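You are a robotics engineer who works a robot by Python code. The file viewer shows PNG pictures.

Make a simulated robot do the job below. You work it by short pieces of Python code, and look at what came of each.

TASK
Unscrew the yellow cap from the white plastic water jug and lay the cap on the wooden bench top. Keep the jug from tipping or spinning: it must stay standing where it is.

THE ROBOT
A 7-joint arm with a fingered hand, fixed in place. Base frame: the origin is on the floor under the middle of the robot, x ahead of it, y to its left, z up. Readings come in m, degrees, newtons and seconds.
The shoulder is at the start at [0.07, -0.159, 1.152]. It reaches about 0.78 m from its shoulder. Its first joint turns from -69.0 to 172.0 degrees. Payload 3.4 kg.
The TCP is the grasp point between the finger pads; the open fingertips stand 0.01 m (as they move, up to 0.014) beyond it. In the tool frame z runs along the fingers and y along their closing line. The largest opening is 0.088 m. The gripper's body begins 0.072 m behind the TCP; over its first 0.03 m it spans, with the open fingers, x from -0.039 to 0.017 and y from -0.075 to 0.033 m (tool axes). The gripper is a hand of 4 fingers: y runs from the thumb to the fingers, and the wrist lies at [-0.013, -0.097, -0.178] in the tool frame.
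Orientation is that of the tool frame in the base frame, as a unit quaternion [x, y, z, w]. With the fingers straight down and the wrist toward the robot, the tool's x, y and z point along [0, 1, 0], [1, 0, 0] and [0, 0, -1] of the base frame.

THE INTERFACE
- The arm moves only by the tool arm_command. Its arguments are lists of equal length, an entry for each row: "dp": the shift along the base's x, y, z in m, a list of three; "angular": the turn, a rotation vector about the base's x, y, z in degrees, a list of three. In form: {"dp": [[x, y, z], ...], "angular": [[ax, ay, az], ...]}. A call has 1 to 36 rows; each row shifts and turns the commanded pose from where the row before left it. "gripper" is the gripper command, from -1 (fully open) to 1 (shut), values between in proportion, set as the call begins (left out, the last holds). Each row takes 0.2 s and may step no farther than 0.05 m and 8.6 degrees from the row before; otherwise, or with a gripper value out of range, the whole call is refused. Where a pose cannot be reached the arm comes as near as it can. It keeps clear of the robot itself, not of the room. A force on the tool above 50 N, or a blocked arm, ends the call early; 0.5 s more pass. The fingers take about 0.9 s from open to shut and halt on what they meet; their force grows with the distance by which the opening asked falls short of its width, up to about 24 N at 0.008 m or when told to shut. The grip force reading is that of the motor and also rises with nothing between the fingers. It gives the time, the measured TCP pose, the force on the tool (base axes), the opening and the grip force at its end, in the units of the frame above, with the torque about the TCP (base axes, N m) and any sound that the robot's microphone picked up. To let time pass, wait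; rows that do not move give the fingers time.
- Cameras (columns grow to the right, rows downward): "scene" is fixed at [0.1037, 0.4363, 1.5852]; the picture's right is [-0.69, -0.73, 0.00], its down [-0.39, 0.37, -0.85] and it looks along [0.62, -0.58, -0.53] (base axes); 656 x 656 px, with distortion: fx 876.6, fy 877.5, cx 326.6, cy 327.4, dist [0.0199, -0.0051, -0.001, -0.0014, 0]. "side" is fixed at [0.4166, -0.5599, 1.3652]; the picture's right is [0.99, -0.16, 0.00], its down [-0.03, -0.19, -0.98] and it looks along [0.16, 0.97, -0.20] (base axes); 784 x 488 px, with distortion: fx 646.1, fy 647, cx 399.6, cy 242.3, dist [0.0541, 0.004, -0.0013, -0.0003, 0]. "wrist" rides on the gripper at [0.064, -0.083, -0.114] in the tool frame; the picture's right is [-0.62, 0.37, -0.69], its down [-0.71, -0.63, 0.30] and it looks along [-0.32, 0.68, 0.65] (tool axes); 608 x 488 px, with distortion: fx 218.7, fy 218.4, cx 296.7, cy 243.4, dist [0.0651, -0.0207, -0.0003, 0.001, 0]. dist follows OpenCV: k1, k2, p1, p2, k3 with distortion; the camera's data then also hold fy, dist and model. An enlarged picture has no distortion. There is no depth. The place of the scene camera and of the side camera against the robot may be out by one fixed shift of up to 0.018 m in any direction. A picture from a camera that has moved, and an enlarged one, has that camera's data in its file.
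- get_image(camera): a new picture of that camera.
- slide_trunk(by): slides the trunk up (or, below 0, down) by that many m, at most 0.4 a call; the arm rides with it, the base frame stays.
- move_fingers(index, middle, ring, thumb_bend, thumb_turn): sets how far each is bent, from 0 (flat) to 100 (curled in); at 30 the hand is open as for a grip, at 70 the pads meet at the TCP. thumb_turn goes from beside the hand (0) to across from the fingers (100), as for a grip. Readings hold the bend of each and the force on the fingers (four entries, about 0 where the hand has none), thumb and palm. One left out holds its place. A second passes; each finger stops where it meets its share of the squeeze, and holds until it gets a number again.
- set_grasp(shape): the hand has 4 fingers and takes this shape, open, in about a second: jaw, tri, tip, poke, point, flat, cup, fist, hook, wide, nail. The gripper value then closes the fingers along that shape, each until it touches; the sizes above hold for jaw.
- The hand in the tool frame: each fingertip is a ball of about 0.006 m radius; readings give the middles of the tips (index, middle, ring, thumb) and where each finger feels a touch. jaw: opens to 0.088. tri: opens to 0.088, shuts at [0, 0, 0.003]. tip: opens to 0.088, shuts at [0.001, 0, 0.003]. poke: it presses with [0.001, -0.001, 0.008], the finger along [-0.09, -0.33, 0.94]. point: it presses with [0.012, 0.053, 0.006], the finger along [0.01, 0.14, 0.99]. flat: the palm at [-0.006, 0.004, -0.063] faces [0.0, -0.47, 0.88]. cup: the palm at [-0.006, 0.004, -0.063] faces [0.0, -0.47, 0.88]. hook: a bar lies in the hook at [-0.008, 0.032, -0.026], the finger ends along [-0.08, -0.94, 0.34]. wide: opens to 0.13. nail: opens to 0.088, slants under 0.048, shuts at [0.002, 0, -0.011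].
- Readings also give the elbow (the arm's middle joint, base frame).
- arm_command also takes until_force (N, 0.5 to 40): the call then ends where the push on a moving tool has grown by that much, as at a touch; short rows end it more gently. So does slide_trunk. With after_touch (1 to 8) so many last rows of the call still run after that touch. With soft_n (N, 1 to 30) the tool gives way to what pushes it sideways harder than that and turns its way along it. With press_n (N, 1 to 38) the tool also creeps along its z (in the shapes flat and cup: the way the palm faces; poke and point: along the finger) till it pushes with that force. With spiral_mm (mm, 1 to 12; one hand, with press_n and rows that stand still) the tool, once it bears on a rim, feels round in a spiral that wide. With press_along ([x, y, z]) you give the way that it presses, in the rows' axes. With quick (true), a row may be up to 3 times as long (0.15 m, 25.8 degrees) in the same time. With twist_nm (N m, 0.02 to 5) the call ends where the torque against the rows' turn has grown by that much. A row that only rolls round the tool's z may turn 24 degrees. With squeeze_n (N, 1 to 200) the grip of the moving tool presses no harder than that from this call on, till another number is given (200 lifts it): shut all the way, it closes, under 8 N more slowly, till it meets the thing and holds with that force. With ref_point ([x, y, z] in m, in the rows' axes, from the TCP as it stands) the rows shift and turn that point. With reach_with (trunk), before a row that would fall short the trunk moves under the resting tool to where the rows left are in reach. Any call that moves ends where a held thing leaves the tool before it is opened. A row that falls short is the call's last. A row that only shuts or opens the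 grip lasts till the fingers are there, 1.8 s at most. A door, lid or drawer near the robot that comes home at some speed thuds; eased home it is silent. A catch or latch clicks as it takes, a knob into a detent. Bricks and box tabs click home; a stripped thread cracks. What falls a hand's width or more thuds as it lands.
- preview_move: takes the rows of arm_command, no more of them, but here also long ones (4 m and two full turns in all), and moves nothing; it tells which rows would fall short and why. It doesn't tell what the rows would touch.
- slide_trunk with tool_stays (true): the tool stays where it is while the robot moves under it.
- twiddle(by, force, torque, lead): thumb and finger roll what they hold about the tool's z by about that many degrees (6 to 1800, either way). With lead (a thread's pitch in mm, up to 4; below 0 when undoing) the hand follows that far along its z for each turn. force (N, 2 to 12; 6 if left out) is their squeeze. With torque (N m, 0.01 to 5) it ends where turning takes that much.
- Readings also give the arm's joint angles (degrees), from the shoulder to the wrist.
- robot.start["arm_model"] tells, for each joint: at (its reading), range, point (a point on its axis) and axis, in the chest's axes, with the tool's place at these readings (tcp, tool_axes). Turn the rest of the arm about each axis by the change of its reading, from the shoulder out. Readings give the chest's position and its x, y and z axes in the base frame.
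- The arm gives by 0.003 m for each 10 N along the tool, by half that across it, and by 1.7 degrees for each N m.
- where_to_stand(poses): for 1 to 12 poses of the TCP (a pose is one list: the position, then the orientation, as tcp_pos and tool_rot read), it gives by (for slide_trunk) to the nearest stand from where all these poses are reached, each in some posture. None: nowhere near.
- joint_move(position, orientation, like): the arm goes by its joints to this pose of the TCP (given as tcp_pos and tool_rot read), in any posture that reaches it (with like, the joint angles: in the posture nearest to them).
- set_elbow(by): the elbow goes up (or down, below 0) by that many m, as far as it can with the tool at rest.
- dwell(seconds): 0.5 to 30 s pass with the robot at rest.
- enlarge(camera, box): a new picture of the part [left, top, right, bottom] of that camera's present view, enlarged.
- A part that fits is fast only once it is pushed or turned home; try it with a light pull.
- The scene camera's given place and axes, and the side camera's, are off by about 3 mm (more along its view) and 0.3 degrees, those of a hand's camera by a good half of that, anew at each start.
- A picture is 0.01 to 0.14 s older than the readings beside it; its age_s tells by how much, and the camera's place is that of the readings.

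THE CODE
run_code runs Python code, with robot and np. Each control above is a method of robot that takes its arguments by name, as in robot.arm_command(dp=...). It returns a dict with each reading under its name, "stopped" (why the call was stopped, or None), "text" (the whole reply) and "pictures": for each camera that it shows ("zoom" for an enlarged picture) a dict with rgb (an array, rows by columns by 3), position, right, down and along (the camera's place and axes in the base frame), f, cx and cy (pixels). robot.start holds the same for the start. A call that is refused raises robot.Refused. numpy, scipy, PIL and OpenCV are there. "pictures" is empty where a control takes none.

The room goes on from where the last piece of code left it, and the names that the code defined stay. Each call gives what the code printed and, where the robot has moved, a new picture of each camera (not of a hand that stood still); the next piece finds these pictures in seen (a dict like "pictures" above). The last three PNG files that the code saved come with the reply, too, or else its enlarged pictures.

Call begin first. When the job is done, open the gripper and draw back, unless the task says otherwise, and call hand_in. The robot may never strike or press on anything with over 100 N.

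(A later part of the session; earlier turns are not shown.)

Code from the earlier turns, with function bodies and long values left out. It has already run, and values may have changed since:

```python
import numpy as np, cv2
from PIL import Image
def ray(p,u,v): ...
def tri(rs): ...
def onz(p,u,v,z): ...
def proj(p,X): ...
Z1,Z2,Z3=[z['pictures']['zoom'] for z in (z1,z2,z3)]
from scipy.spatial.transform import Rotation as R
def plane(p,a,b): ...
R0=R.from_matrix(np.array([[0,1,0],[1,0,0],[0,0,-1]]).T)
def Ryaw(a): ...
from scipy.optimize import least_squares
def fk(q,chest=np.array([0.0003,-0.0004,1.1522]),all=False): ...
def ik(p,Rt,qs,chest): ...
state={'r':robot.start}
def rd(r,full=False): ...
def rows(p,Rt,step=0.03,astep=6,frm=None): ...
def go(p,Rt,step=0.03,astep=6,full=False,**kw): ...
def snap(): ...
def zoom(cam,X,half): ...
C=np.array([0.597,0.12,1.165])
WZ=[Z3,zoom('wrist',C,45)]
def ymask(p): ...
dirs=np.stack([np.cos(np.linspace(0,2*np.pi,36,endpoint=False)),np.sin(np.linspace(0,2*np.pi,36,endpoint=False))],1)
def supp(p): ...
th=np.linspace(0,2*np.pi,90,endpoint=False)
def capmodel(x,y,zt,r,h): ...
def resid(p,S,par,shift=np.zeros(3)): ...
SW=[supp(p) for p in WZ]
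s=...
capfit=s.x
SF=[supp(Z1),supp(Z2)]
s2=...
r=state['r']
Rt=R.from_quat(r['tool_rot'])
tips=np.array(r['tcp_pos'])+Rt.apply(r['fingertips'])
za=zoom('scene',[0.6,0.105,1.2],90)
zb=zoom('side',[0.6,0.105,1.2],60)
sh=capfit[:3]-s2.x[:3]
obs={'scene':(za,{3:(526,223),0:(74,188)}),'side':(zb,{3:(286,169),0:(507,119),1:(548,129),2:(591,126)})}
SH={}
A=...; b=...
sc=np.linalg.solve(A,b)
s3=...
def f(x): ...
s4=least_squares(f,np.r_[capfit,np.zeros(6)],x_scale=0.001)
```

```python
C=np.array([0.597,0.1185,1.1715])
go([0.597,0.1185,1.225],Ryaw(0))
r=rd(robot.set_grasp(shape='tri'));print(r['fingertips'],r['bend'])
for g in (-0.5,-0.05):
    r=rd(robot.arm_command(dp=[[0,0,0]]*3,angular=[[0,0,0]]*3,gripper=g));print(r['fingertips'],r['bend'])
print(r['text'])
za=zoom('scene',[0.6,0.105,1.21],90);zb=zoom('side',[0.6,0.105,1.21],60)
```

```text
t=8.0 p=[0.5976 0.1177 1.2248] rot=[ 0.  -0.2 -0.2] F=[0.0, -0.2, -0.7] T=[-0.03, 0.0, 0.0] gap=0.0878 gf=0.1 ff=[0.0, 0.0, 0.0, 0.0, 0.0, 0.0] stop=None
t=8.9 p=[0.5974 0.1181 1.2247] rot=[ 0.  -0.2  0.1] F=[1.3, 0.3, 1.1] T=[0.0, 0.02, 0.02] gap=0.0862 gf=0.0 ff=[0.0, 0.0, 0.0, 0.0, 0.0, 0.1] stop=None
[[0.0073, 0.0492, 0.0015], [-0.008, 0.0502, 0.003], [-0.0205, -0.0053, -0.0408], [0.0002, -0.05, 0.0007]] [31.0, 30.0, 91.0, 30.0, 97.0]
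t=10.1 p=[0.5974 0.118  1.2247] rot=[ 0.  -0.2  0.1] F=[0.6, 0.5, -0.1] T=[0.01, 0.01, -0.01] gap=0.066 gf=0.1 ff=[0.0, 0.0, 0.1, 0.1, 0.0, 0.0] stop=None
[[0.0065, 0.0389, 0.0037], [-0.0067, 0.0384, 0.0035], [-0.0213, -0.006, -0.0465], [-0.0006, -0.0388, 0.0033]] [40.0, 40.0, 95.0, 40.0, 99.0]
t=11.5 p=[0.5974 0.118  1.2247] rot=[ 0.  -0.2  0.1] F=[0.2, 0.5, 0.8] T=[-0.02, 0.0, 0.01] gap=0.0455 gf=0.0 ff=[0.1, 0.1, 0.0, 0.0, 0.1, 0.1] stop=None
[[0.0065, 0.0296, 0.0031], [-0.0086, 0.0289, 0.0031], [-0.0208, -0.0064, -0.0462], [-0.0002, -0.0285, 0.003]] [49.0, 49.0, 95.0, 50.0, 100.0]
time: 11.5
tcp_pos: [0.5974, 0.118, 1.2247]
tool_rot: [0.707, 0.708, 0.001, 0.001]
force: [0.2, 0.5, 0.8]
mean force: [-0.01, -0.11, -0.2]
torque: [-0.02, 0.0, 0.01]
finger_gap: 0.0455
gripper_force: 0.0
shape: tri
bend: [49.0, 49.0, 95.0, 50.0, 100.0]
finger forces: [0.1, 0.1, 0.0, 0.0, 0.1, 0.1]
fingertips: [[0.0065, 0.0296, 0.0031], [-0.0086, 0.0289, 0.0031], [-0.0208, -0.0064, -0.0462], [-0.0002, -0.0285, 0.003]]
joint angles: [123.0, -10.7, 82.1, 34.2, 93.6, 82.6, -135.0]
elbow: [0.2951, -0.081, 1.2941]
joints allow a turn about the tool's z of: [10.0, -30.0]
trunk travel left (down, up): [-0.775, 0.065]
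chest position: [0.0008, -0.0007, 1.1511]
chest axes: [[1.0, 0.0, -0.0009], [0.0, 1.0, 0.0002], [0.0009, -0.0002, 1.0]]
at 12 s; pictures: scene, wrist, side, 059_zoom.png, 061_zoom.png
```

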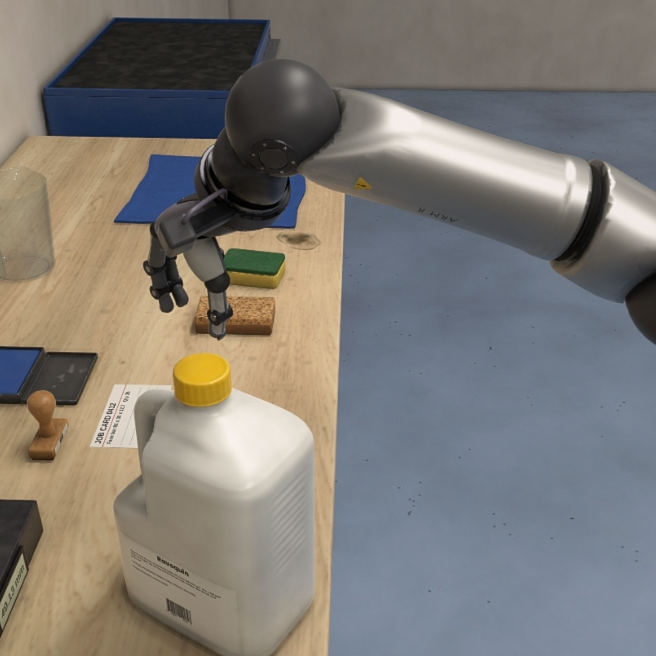

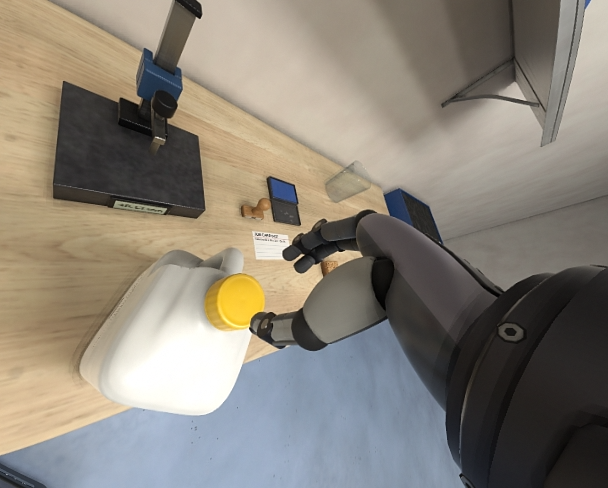

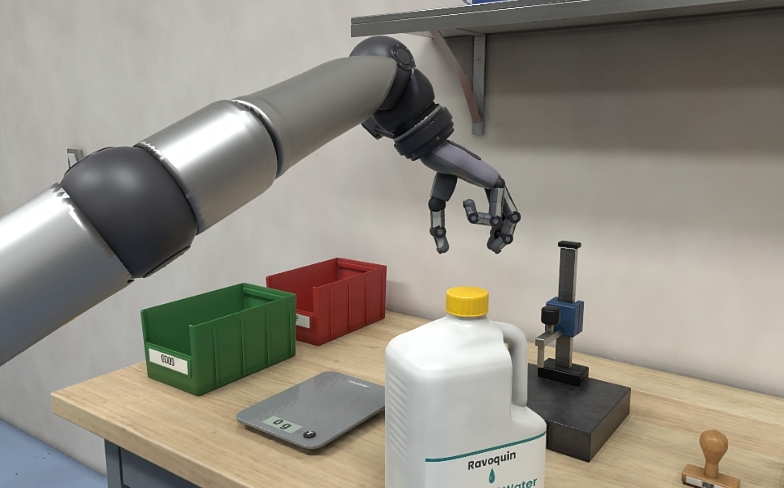

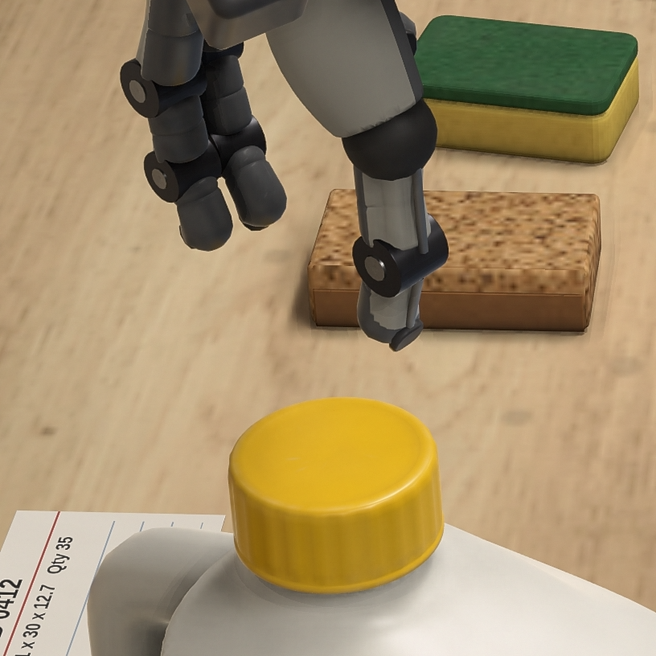

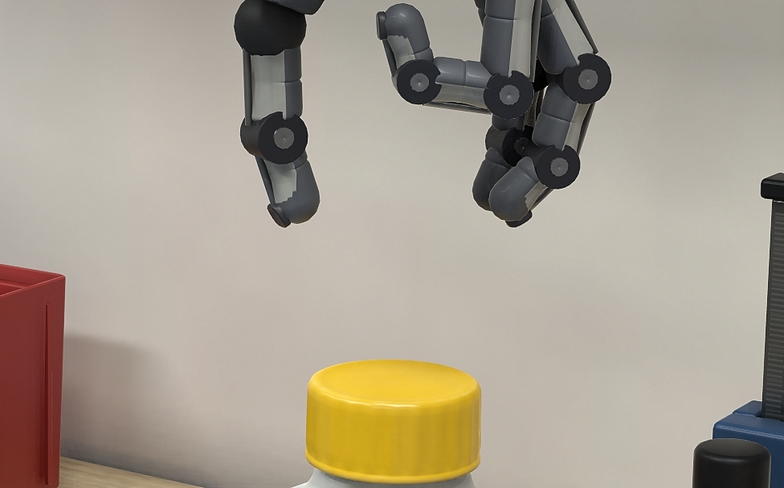

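```python
def still(n=3,**kw): return robot.arm_command(dp=[[0,0,0]]*n,angular=[[0,0,0]]*n,**kw)
rd(still(3,gripper=-0.65))
rd(robot.slide_trunk(by=0.045,tool_stays=True))
go([0.597,0.1185,1.19],Ryaw(0),step=0.01)
r=go([0.597,0.1185,1.163],Ryaw(0),step=0.005,until_force=4,full=True)
za=zoom('scene',[0.6,0.105,1.18],70);zb=zoom('side',[0.6,0.105,1.18],50);zc=zoom('wrist',[0.597,0.1185,1.165],70)
```

```text
t=12.7 p=[0.5974 0.118  1.2247] rot=[ 0.  -0.2  0.1] F=[1.2, -0.2, 0.1] T=[0.03, 0.03, -0.01] gap=0.0729 gf=0.1 ff=[0.1, 0.0, 0.0, 0.1, 0.0, 0.0] stop=None
t=13.9 p=[0.5984 0.1191 1.2238] rot=[-0.2 -0.2  0.1] F=[0.5, 0.2, 0.0] T=[0.0, 0.0, -0.03] gap=0.0729 gf=0.1 ff=[0.0, 0.1, 0.1, 0.0, 0.0, 0.1] stop=None
t=15.2 p=[0.598  0.1176 1.191 ] rot=[ 0.  -0.2  0. ] F=[0.2, 0.8, 0.4] T=[-0.02, -0.01, 0.01] gap=0.0729 gf=0.0 ff=[0.0, 0.0, 0.0, 0.0, 0.0, 0.0] stop=None
time: 16.8
tcp_pos: [0.5961, 0.1169, 1.1633]
tool_rot: [0.708, 0.707, 0.0, -0.005]
force: [-0.5, 0.0, 0.1]
torque: [0.01, -0.01, -0.01]
finger_gap: 0.0729
gripper_force: 0.2
shape: tri
bend: [37.0, 37.0, 95.0, 37.0, 98.0]
finger forces: [0.0, 0.1, 0.0, 0.0, 0.0, 0.1]
fingertips: [[0.0078, 0.0422, 0.0038], [-0.0068, 0.0418, 0.0032], [-0.0208, -0.0064, -0.0462], [-0.0006, -0.0436, 0.0036]]
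joint angles: [115.6, -0.2, 78.5, 60.1, 85.9, 74.4, -117.8]
elbow: [0.3253, -0.1337, 1.3106]
joints allow a turn about the tool's z of: [30.0, -40.0]
trunk travel left (down, up): [-0.82, 0.02]
chest position: [0.0016, -0.0008, 1.1968]
chest axes: [[1.0, 0.0, -0.001], [0.0, 1.0, 0.0004], [0.001, -0.0004, 1.0]]
at 17 s; pictures: scene, wrist, side, 068_zoom.png, 070_zoom.png, 072_zoom.png
```

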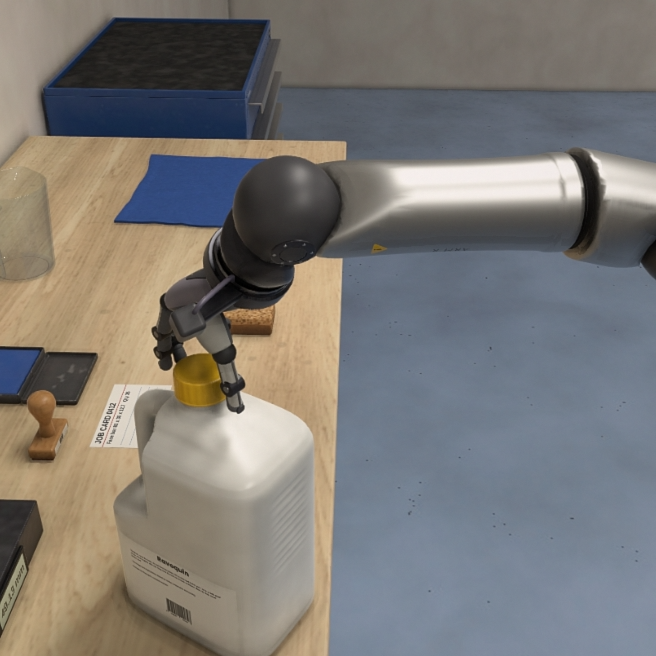

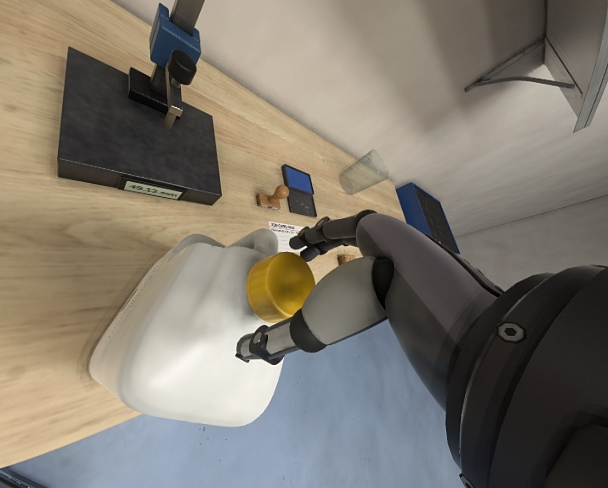

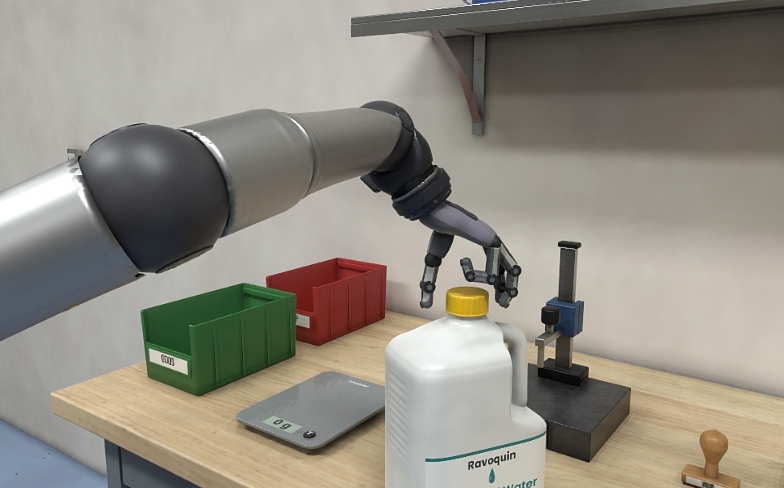

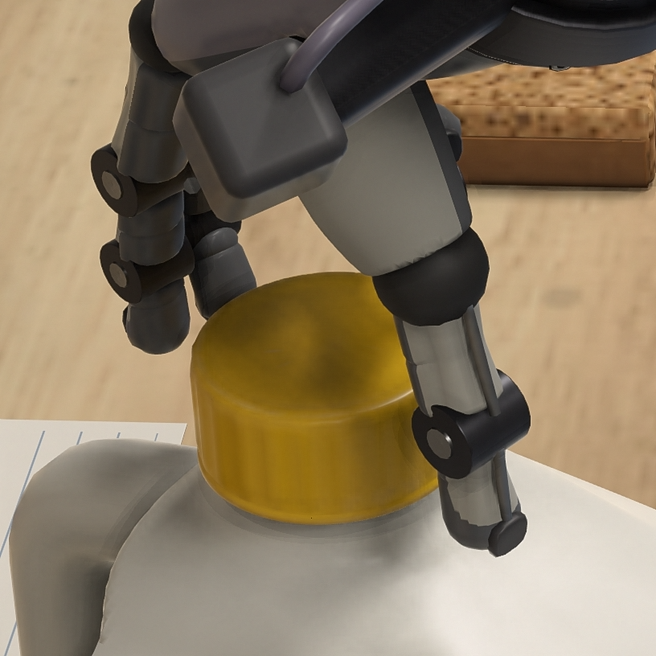

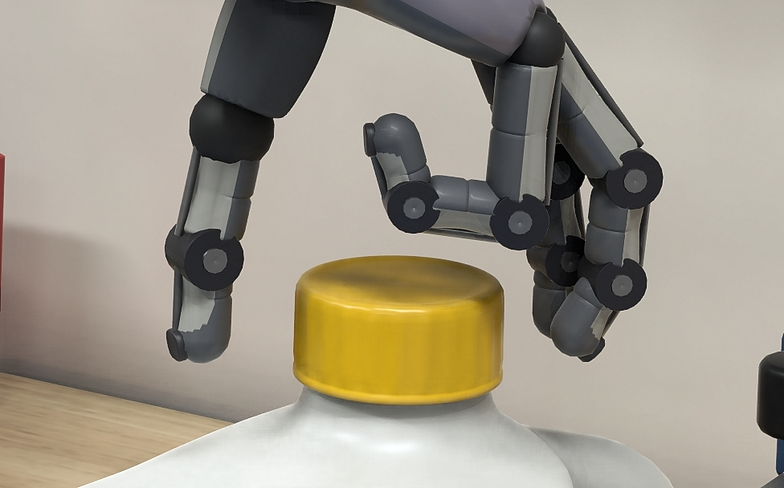

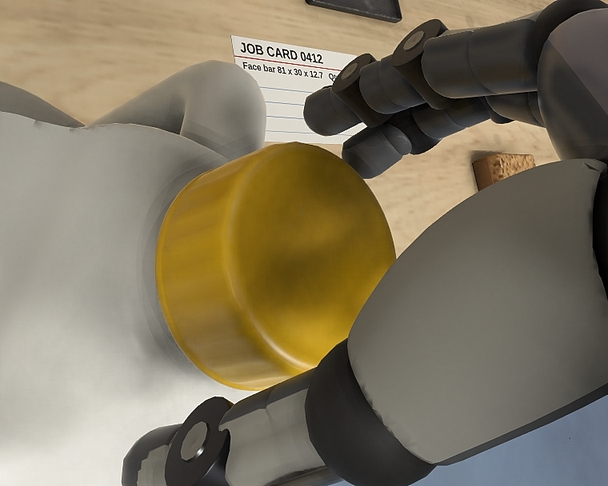

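```python
r=state['r'];Rt=R.from_quat(r['tool_rot']);tips=np.array(r['tcp_pos'])+Rt.apply(r['fingertips'])
obs={'scene':(za,{3:(473,517),0:(157,323)}),'side':(zb,{3:(205,337),1:(575,332)})}
SH2={}
for c,(z,o) in obs.items():
    es=[]
    for k,uv in o.items():
        oo,d=ray(z,*uv);e=(np.eye(3)-np.outer(d,d))@(tips[k]-oo);es.append(e);print(c,k,e.round(4))
    e=np.mean(es,0);d=C-z['position'];d/=np.linalg.norm(d);SH2[c]=e-d*(d@e)+d*(d@sc)
s3=least_squares(lambda x:np.concatenate([resid(p,S,x,SH2[c]) for p,S,c in zip((Z1,Z2),SF,('scene','side'))]),[0.597,0.12,1.174,0.0235,0.025],x_scale=0.001)
print(s3.x.round(4),np.abs(s3.fun).reshape(2,-1).mean(1))
REF={c:robot.start['pictures'][c] for c in ('scene','side')}
REFZ={'scene':robot.enlarge(camera='scene',box=[90,420,326,656])['pictures']['zoom'],'side':robot.enlarge(camera='side',box=[340,340,578,488])['pictures']['zoom']}
```

```text
scene 3 [-0.0023  0.0059 -0.0071]
scene 0 [-0.0008  0.0088 -0.0078]
side 3 [-0.0057  0.0017  0.0016]
side 1 [-0.0052  0.0024  0.0022]
[0.5971 0.1151 1.1726 0.0233 0.0222] [0.28312255 0.2893259 ]
at 17 s; pictures: 074_zoom.png, 075_zoom.png
```

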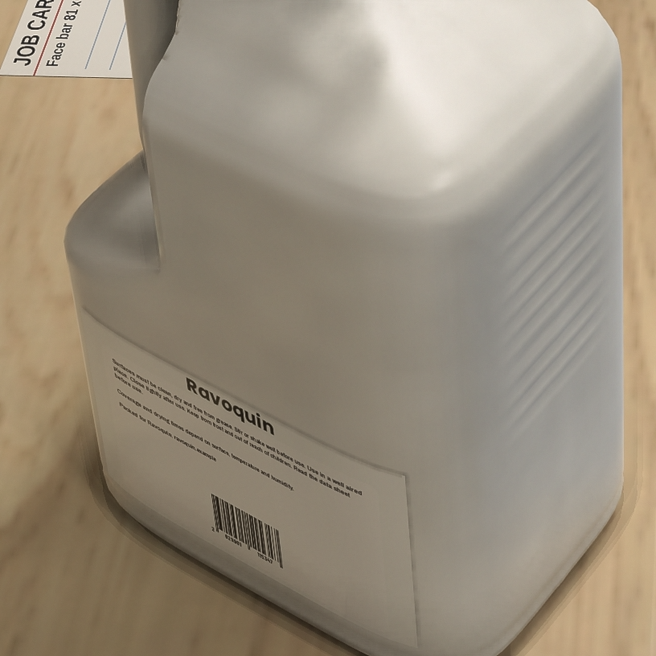

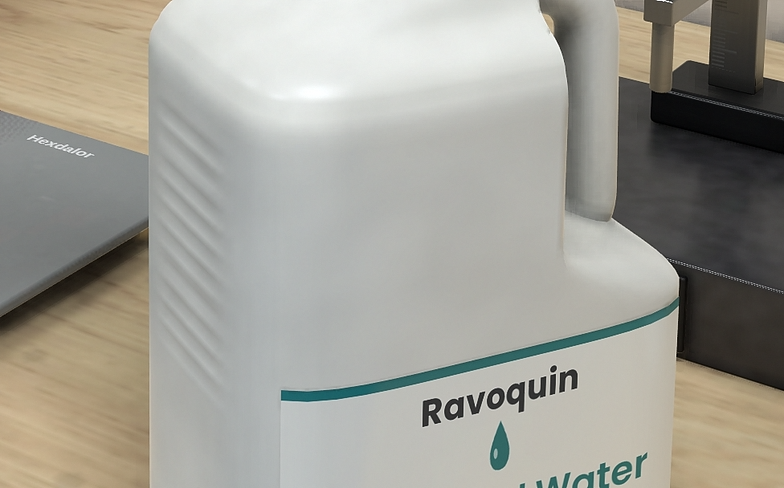

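```python
def jug():
    out=[]
    for c,box,tb in (('scene',[90,420,326,656],[(180,370,285,440),(200,485,295,578)]),('side',[340,340,578,488],[(410,360,590,480),(265,375,330,420)])):
        z=robot.enlarge(camera=c,box=box)['pictures']['zoom']
        g=cv2.cvtColor(z['rgb'],cv2.COLOR_RGB2GRAY);g0=cv2.cvtColor(REFZ[c]['rgb'],cv2.COLOR_RGB2GRAY)
        for l,t,rr,b in tb:
            m=cv2.matchTemplate(g,g0[t:b,l:rr],cv2.TM_CCOEFF_NORMED);_,mx,_,loc=cv2.minMaxLoc(m)
            k=0.75/z['f']*1000
            out.append((c,round((loc[0]-l)*k,1),round((loc[1]-t)*k,1),round(mx,2)))
    print('jug shift mm',out);return out
go([0.5975,0.1168,1.163],Ryaw(-5),step=0.005,astep=3)
r=rd(still(5,gripper=1,squeeze_n=6),True)
jug()
za=zoom('scene',[0.6,0.105,1.18],70);zb=zoom('side',[0.6,0.105,1.18],50);zc=zoom('wrist',[0.597,0.1185,1.165],70)
```

```text
t=17.6 p=[0.5959 0.1172 1.1632] rot=[-0.1 -0.2 -4.9] F=[-0.3, 0.0, 0.1] T=[-0.02, 0.0, 0.02] gap=0.0729 gf=0.2 ff=[0.0, 0.0, 0.0, 0.0, 0.0, 0.0] stop=None
time: 20.3
tcp_pos: [0.5965, 0.1166, 1.1631]
tool_rot: [0.737, 0.676, 0.001, 0.002]
force: [0.9, -1.0, -0.4]
mean force: [0.69, -0.27, 0.24]
torque: [0.02, 0.03, 0.0]
finger_gap: 0.0425
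gripper_force: 6.3
shape: tri
bend: [50.0, 50.0, 100.0, 52.0, 100.0]
finger forces: [3.1, 2.8, 0.0, 0.0, 5.1, 0.0]
fingertips: [[0.008, 0.0279, 0.003], [-0.0087, 0.0285, 0.0029], [-0.0206, -0.0051, -0.0529], [-0.0003, -0.0254, 0.0029]]
touch: [[0.007, 0.0246, 0.0029], [-0.0065, 0.0235, 0.0031], -, [0.0015, -0.022, 0.0028]]
joint angles: [116.2, -2.2, 77.3, 58.6, 85.3, 76.7, -113.3]
elbow: [0.3244, -0.1177, 1.3112]
joints allow a turn about the tool's z of: [30.0, -50.0]
trunk travel left (down, up): [-0.82, 0.02]
chest position: [0.0019, -0.001, 1.1968]
chest axes: [[1.0, 0.0, -0.0012], [0.0, 1.0, 0.0005], [0.0012, -0.0005, 1.0]]
jug shift mm [('scene', 0.0, 0.0, 1.0), ('scene', 0.0, 0.0, 1.0), ('side', 0.0, 0.0, 1.0), ('side', 0.0, 0.0, 1.0)]
at 20 s; pictures: scene, wrist, side, 081_zoom.png, 083_zoom.png, 085_zoom.png
```

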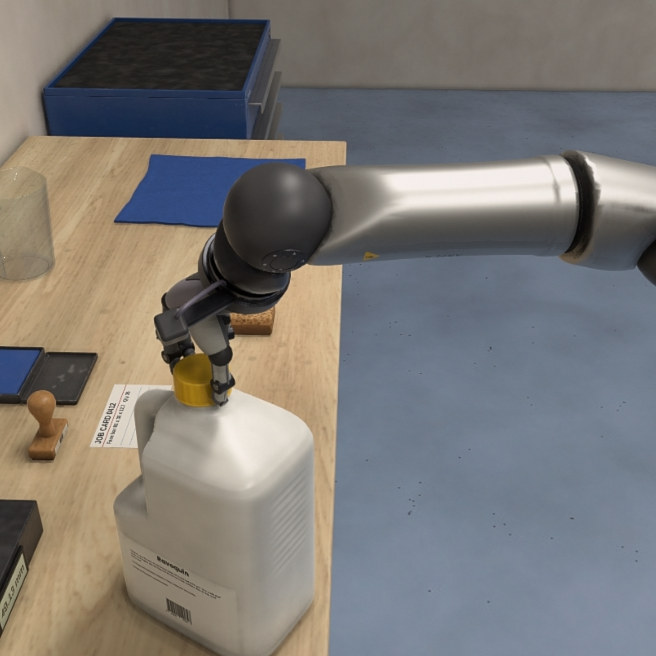

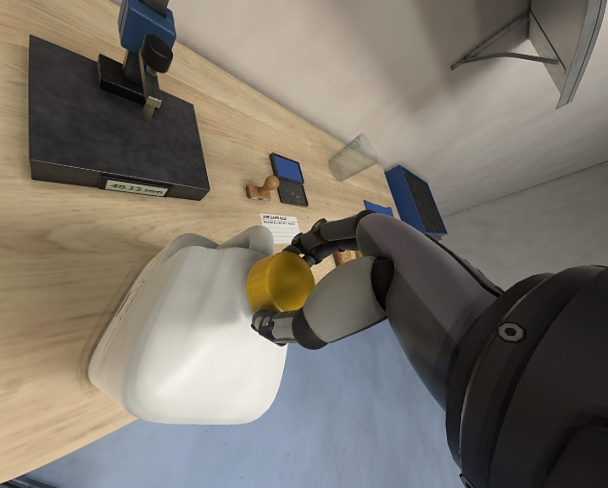

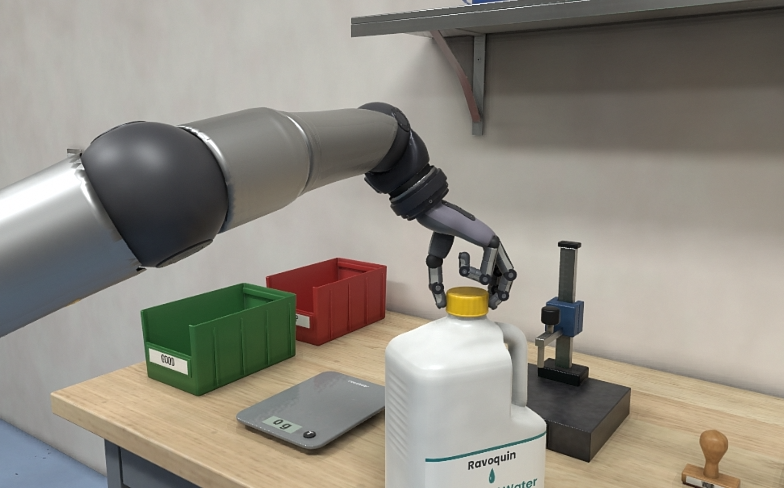

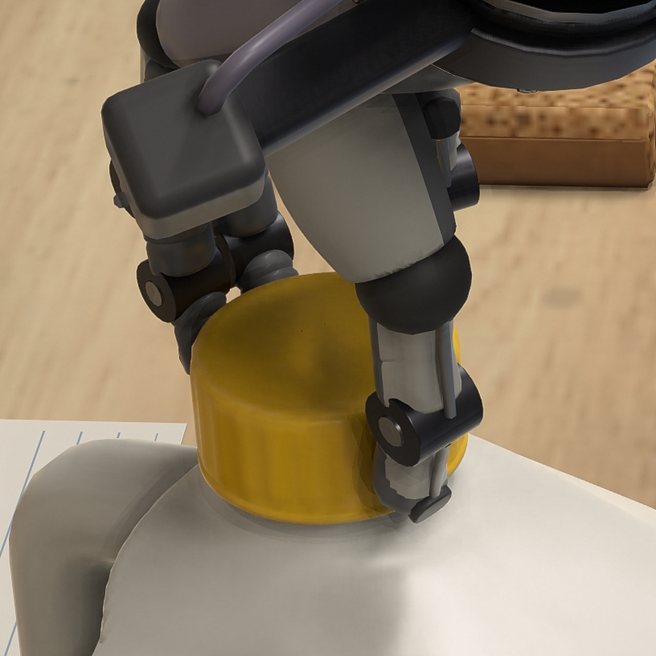

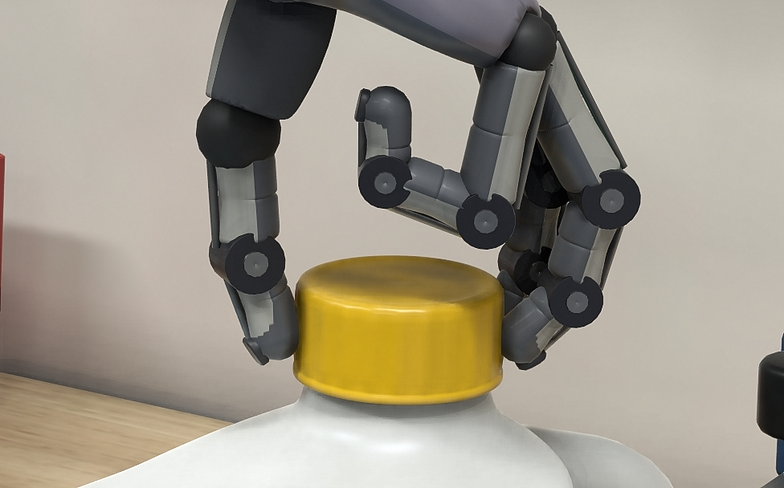

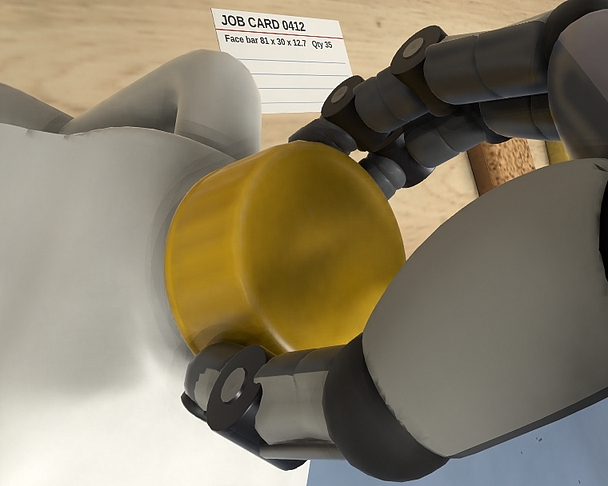

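```python
def center(r):
    t=np.array(r['fingertips'])[[0,1,3]]
    A=2*(t[1:,:2]-t[0,:2]);b=(t[1:,:2]**2).sum(1)-(t[0,:2]**2).sum()
    c=np.linalg.solve(A,b);Rt=R.from_quat(r['tool_rot'])
    return Rt.apply([c[0],c[1],0]),np.linalg.norm(t[0,:2]-c)
print(center(state['r']))
r=rd(still(4,gripper=1,squeeze_n=200));print(r['fingertips'],center(r))
r=rd(still(8,press_n=12));print(r['fingertips'],center(r),r.get('mean force'))
off=[0.0018,-0.0012,0]
for i in range(3):
    r=rd(robot.arm_command(dp=[[0,0,0]]*4,angular=[[0,0,1.0]]*4,ref_point=off,press_n=12,twist_nm=0.5));print(r['fingertips'])
    j=jug()
    if max(abs(a[1]) for a in j)>1.5 or r['stopped']: break
print(r['text'])
za=zoom('scene',[0.6,0.105,1.18],70);zb=zoom('side',[0.6,0.105,1.18],50);zc=zoom('wrist',[0.597,0.1185,1.165],70)
```

```text
(array([ 1.93155583e-03, -1.46140202e-03,  1.04009818e-05]), np.float64(0.027468165021495343))
t=21.2 p=[0.5965 0.1164 1.1632] rot=[-0.1 -0.2 -4.9] F=[0.9, -1.2, 0.0] T=[-0.02, -0.01, -0.01] gap=0.0366 gf=16.9 ff=[9.2, 8.8, 0.0, 0.0, 16.7, 0.0] stop=None
[[0.0078, 0.0271, 0.004], [-0.0071, 0.0273, 0.0024], [-0.0212, -0.0028, -0.0551], [-0.0003, -0.0254, 0.0029]] (array([ 1.42296907e-03, -1.19004809e-04,  6.13423764e-06]), np.float64(0.026829667126778797))
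t=23.0 p=[0.5962 0.1177 1.1612] rot=[-0.1 -0.7 -5.1] F=[0.9, 0.3, 11.7] T=[-0.04, -0.01, -0.01] gap=0.0371 gf=23.9 ff=[13.3, 12.1, 0.0, 0.0, 23.3, 0.1] stop=None
[[0.0081, 0.0267, 0.0029], [-0.0071, 0.0273, 0.0024], [-0.0212, -0.0028, -0.0551], [0.0006, -0.0256, 0.0017]] (array([ 1.19685350e-03, -6.25520303e-04,  1.63797797e-05]), np.float64(0.02687108405455221)) [1.59, -0.42, 9.97]
t=24.2 p=[0.5961 0.1173 1.1612] rot=[-0.1 -0.6 -1.4] F=[2.7, -1.3, 11.8] T=[0.02, 0.03, -0.13] gap=0.0372 gf=23.8 ff=[12.8, 12.8, 0.0, 0.1, 22.9, 0.0] stop=None
[[0.0082, 0.0275, 0.0028], [-0.0079, 0.0272, 0.0031], [-0.0212, -0.0028, -0.0551], [0.0024, -0.0249, 0.0016]]
jug shift mm [('scene', 0.0, 0.0, 1.0), ('scene', 0.0, 0.0, 1.0), ('side', 0.0, 0.0, 1.0), ('side', 0.0, 0.0, 1.0)]
t=25.6 p=[0.5943 0.1152 1.16  ] rot=[-0.2 -0.4  2.6] F=[2.0, -1.1, 9.6] T=[0.02, -0.02, -0.25] gap=0.0368 gf=24.2 ff=[11.6, 13.1, 0.0, 0.1, 23.4, 0.1] stop=None
[[0.0083, 0.0277, 0.0034], [-0.0092, 0.0271, 0.0031], [-0.0212, -0.0028, -0.0551], [0.0028, -0.0254, 0.002]]
jug shift mm [('scene', 0.0, 0.0, 1.0), ('scene', 0.0, 0.0, 1.0), ('side', 0.0, 0.0, 1.0), ('side', 0.0, 0.0, 1.0)]
t=27.0 p=[0.5944 0.1151 1.16  ] rot=[-0.2 -0.5  5.8] F=[0.4, -2.1, 11.2] T=[0.01, -0.06, -0.52] gap=0.0368 gf=23.7 ff=[11.1, 15.5, 0.0, 0.0, 23.8, 0.0] stop=None
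[[0.0083, 0.0277, 0.0034], [-0.0092, 0.0271, 0.0031], [-0.0212, -0.0028, -0.0551], [0.0028, -0.0254, 0.002]]
jug shift mm [('scene', 0.0, 0.0, 1.0), ('scene', 0.0, 0.0, 1.0), ('side', 0.0, 0.0, 1.0), ('side', 0.0, 0.0, 1.0)]
time: 27.0
tcp_pos: [0.5944, 0.1151, 1.16]
tool_rot: [0.67, 0.742, 0.002, 0.004]
force: [0.4, -2.1, 11.2]
torque: [0.01, -0.06, -0.52]
finger_gap: 0.0368
gripper_force: 23.7
shape: tri
bend: [50.0, 51.0, 100.0, 55.0, 99.0]
finger forces: [11.1, 15.5, 0.0, 0.0, 23.8, 0.0]
fingertips: [[0.0083, 0.0277, 0.0034], [-0.0092, 0.0271, 0.0031], [-0.0212, -0.0028, -0.0551], [0.0028, -0.0254, 0.002]]
touch: [[0.006, 0.0256, 0.0032], [-0.0076, 0.0236, 0.0027], -, [0.0028, -0.0208, 0.0015]]
joint angles: [114.9, 1.8, 79.0, 62.3, 85.8, 71.4, -122.8]
elbow: [0.3238, -0.1393, 1.3086]
joints allow a turn about the tool's z of: [40.0, -30.0]
trunk travel left (down, up): [-0.82, 0.02]
chest position: [-0.0004, -0.0027, 1.1972]
chest axes: [[1.0, 0.0, 0.0003], [0.0, 1.0, 0.0012], [-0.0003, -0.0012, 1.0]]
at 27 s; pictures: scene, wrist, side, 099_zoom.png, 101_zoom.png, 103_zoom.png
```

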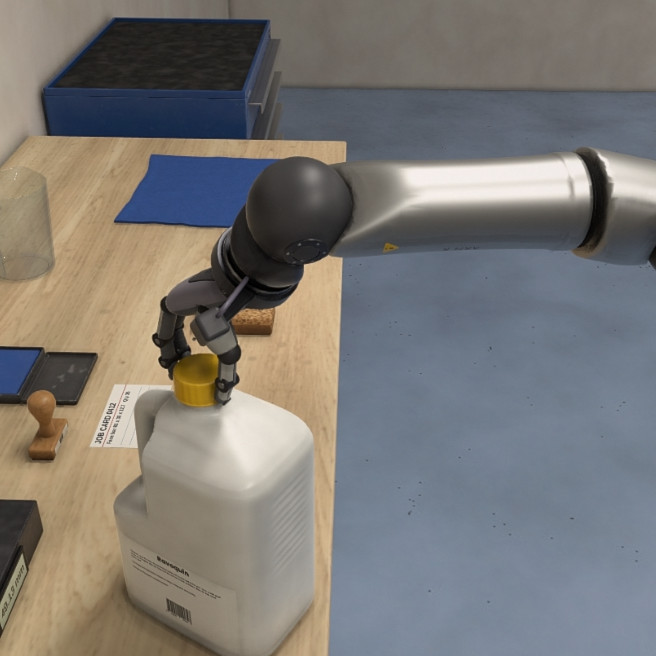

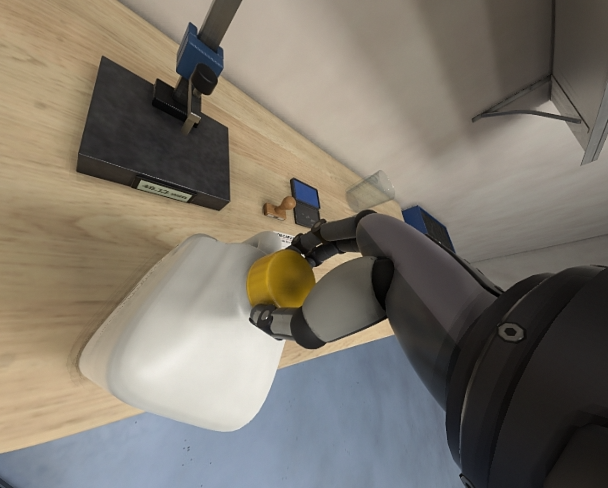

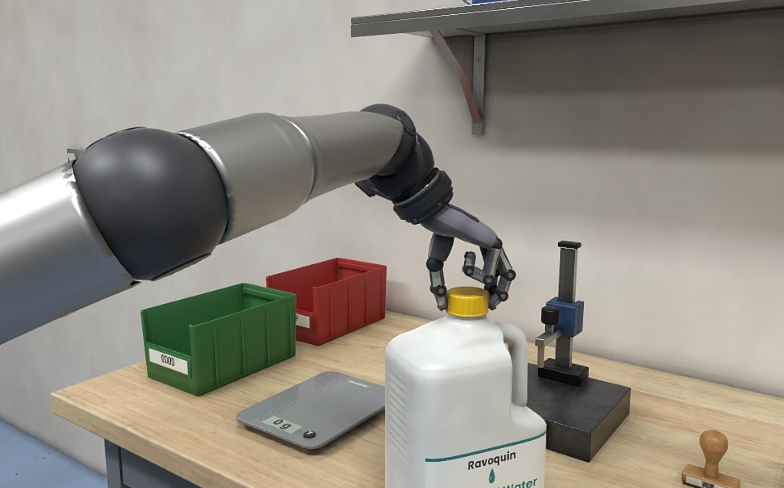

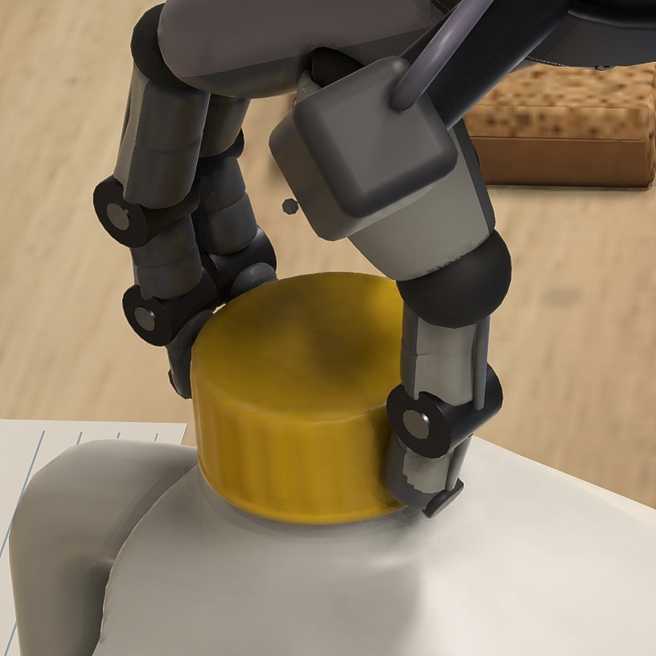

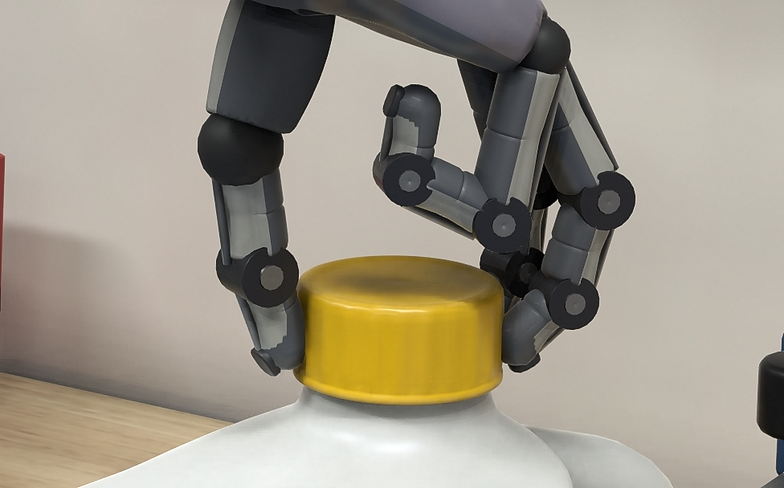

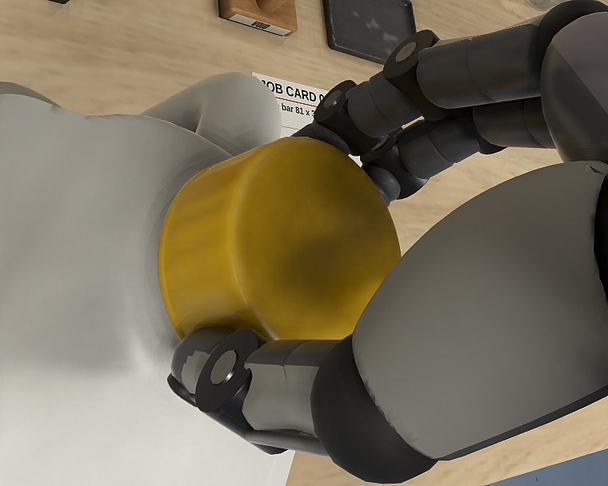

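```python
for i in range(4):
    r=rd(robot.arm_command(dp=[[0,0,0]]*3,angular=[[0,0,1.0]]*3,ref_point=off,press_n=12));print(r['fingertips'])
    j=jug()
    if max(abs(a[1]) for a in j)>1.0 or r['stopped'] or abs(r['torque'][2])>1.1: break
print(r['text'])
za=zoom('scene',[0.6,0.105,1.18],70);zb=zoom('side',[0.6,0.105,1.18],50);zc=zoom('wrist',[0.597,0.1185,1.165],70)
```

```text
t=28.2 p=[0.5941 0.1156 1.1598] rot=[ 0.  -0.5  8.9] F=[1.7, 0.6, 12.8] T=[-0.03, -0.07, -0.54] gap=0.037 gf=23.8 ff=[11.3, 16.7, 0.1, 0.0, 24.1, 0.0] stop=None
[[0.0083, 0.0277, 0.0034], [-0.0092, 0.0271, 0.0031], [-0.0212, -0.0028, -0.0551], [0.0014, -0.0243, 0.0019]]
jug shift mm [('scene', 0.0, 0.0, 1.0), ('scene', 0.0, 0.0, 1.0), ('side', 0.0, 0.0, 1.0), ('side', 0.0, 0.0, 1.0)]
t=29.5 p=[0.5954 0.119  1.1618] rot=[ 0.2 -0.8 12.8] F=[2.3, 2.3, 11.8] T=[-0.03, -0.08, 0.06] gap=0.0358 gf=23.6 ff=[12.7, 13.1, 0.0, 0.0, 21.9, 0.0] stop=None
[[0.0097, 0.0262, 0.0027], [-0.0056, 0.0274, 0.0034], [-0.0212, -0.0028, -0.0551], [-0.0081, -0.0256, 0.001]]
jug shift mm [('scene', 0.0, 0.0, 1.0), ('scene', 0.0, 0.0, 1.0), ('side', 0.0, 0.0, 1.0), ('side', 0.0, 0.0, 1.0)]
t=30.6 p=[0.5953 0.117  1.1603] rot=[ 0.1 -0.7 16.3] F=[3.6, -0.7, 12.4] T=[0.0, 0.0, 0.16] gap=0.0367 gf=23.3 ff=[14.4, 12.0, 0.0, 0.0, 24.0, 0.1] stop=None
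[[0.0076, 0.0272, 0.0033], [-0.0072, 0.0274, 0.0035], [-0.0212, -0.0028, -0.0551], [-0.0013, -0.0253, 0.0021]]
jug shift mm [('scene', 0.0, 0.0, 0.99), ('scene', 0.0, 0.0, 0.99), ('side', 0.0, 0.0, 1.0), ('side', 0.0, 0.0, 1.0)]
t=31.8 p=[0.5955 0.1161 1.1606] rot=[-0.2 -0.8 19.1] F=[3.1, -0.9, 12.2] T=[-0.02, 0.03, 0.12] gap=0.0367 gf=24.5 ff=[14.4, 11.8, 0.0, 0.1, 23.1, 0.0] stop=None
[[0.0076, 0.0272, 0.0033], [-0.007, 0.0271, 0.0031], [-0.0212, -0.0028, -0.0551], [0.001, -0.0254, 0.0019]]
jug shift mm [('scene', 0.0, 0.0, 0.99), ('scene', 0.0, 0.0, 1.0), ('side', 0.0, 0.0, 1.0), ('side', 0.0, 0.0, 1.0)]
time: 31.8
tcp_pos: [0.5955, 0.1161, 1.1606]
tool_rot: [0.58, 0.815, 0.004, 0.006]
force: [3.1, -0.9, 12.2]
torque: [-0.02, 0.03, 0.12]
finger_gap: 0.0367
gripper_force: 24.5
shape: tri
bend: [51.0, 51.0, 100.0, 55.0, 100.0]
finger forces: [14.4, 11.8, 0.0, 0.1, 23.1, 0.0]
fingertips: [[0.0076, 0.0272, 0.0033], [-0.007, 0.0271, 0.0031], [-0.0212, -0.0028, -0.0551], [0.001, -0.0254, 0.0019]]
touch: [[0.0073, 0.0237, 0.0028], [-0.0064, 0.0242, 0.003], -, [0.0026, -0.0222, 0.0015]]
joint angles: [113.0, 5.8, 81.7, 64.7, 87.9, 66.0, -136.5]
elbow: [0.3323, -0.1544, 1.3028]
joints allow a turn about the tool's z of: [60.0, -20.0]
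trunk travel left (down, up): [-0.82, 0.02]
chest position: [-0.0006, -0.0027, 1.1948]
chest axes: [[1.0, -0.0001, -0.0001], [0.0001, 1.0, 0.0011], [0.0001, -0.0011, 1.0]]
at 32 s; pictures: scene, wrist, side, 118_zoom.png, 120_zoom.png, 122_zoom.png
```

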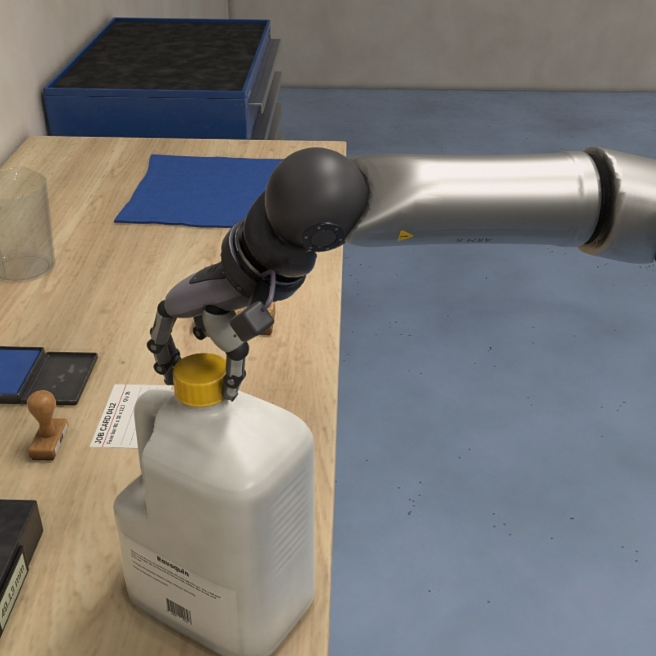

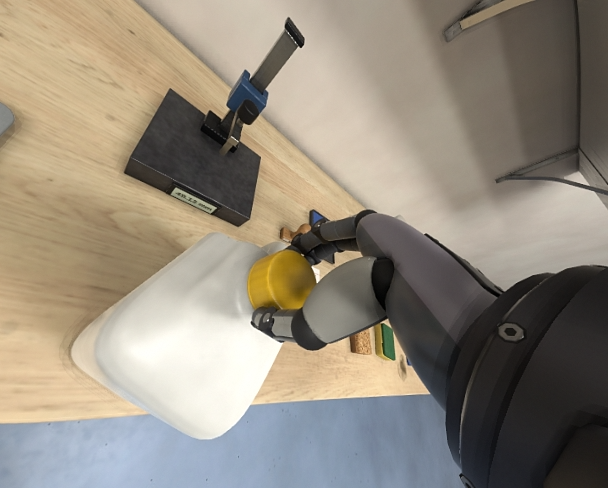

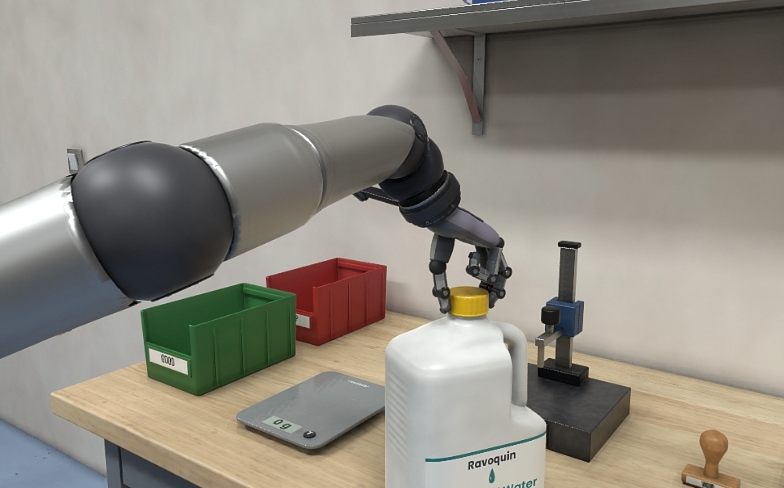

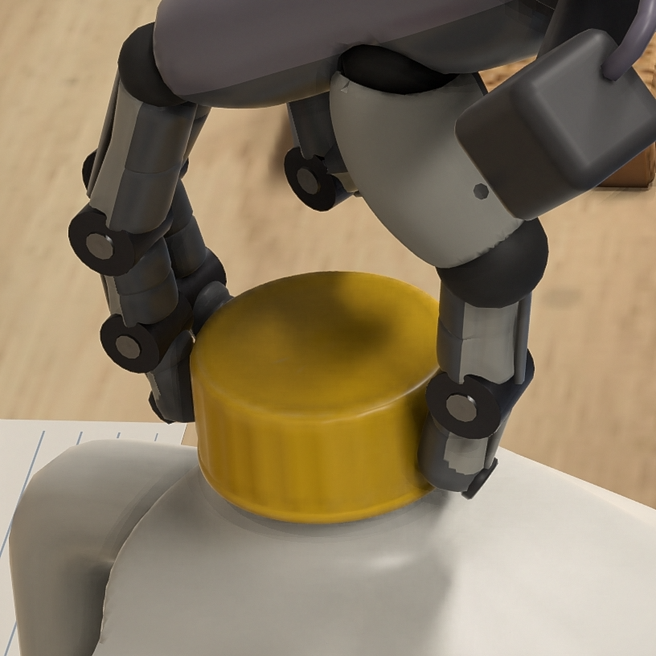

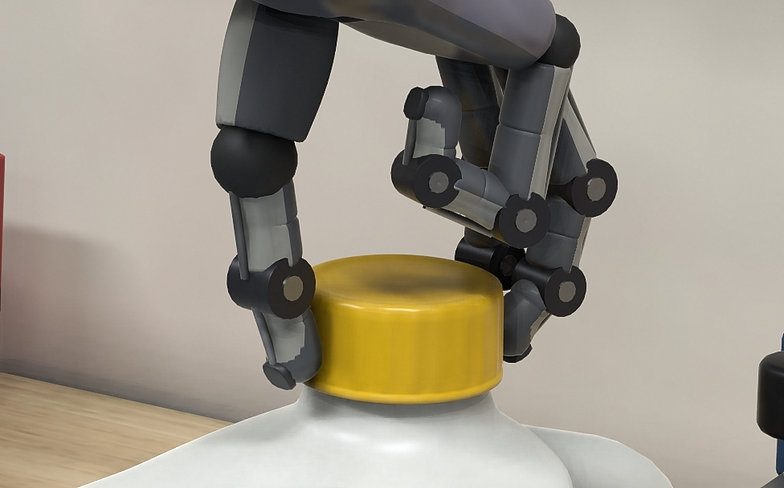

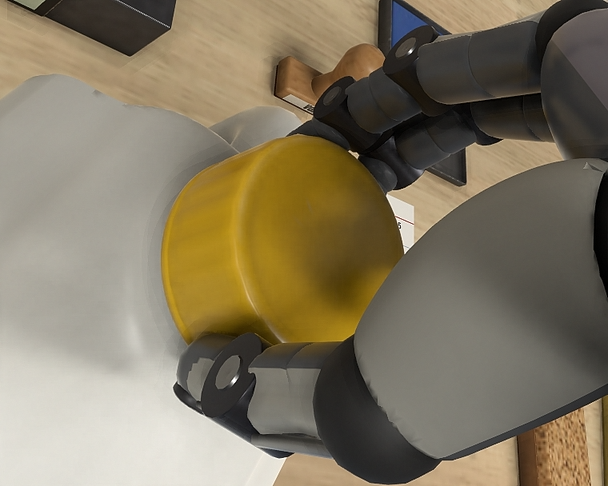

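```python
def yaw(r=None):
    r=r or state['r'];return (R.from_quat(r['tool_rot'])*R0.inv()).as_rotvec(degrees=True)[2]
r=rd(robot.arm_command(dp=[[0.0005,0,0.0015]]*2+[[0,0,0]]*2,angular=[[0,0,0]]*4,squeeze_n=12))
r=rd(robot.arm_command(dp=[[0,0,0]]*5,angular=[[0,0,3.2]]*5,twist_nm=0.4));print(r['fingertips'],np.array(r['tcp_pos'])+center(r)[0])
jug()
r=rd(still(3,gripper=-0.45))
print(robot.preview_move(**rows([0.598,0.116,1.163],Ryaw(-25),astep=5))['text'])
zb=zoom('side',[0.6,0.105,1.18],50)
```

```text
t=33.1 p=[0.5956 0.1165 1.1609] rot=[-0.2 -0.7 19.2] F=[0.8, -1.0, 7.4] T=[0.04, -0.03, 0.15] gap=0.0401 gf=12.2 ff=[8.3, 5.7, 0.0, 0.0, 12.8, 0.1] stop=None
t=34.8 p=[0.5959 0.1164 1.1611] rot=[ 0.  -0.8 34.7] F=[0.5, 0.1, 6.8] T=[0.01, -0.04, -0.05] gap=0.04 gf=11.5 ff=[7.2, 7.2, 0.0, 0.0, 12.1, 0.0] stop=None
[[0.0065, 0.0273, 0.0034], [-0.0084, 0.0268, 0.0028], [-0.0212, -0.0028, -0.0551], [0.0009, -0.0258, 0.0024]] [0.59689015 0.11698777 1.16111584]
jug shift mm [('scene', 0.0, 0.0, 0.99), ('scene', 0.0, 0.0, 1.0), ('side', 0.0, 0.0, 1.0), ('side', 0.0, 0.0, 1.0)]
t=37.1 p=[0.5976 0.1184 1.1614] rot=[-0.1 -0.7 34.7] F=[-0.3, -0.6, -0.2] T=[0.02, 0.0, 0.0] gap=0.0627 gf=0.0 ff=[0.0, 0.1, 0.0, 0.1, 0.1, 0.1] stop=None
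every row is in reach
fingertips at the last pose, as now bent (base frame): [[0.633, 0.105, 1.154], [0.628, 0.092, 1.154], [0.582, 0.098, 1.204], [0.561, 0.131, 1.155]]
at 37 s; pictures: scene, wrist, side, 126_zoom.png, 127_zoom.png, 131_zoom.png
```

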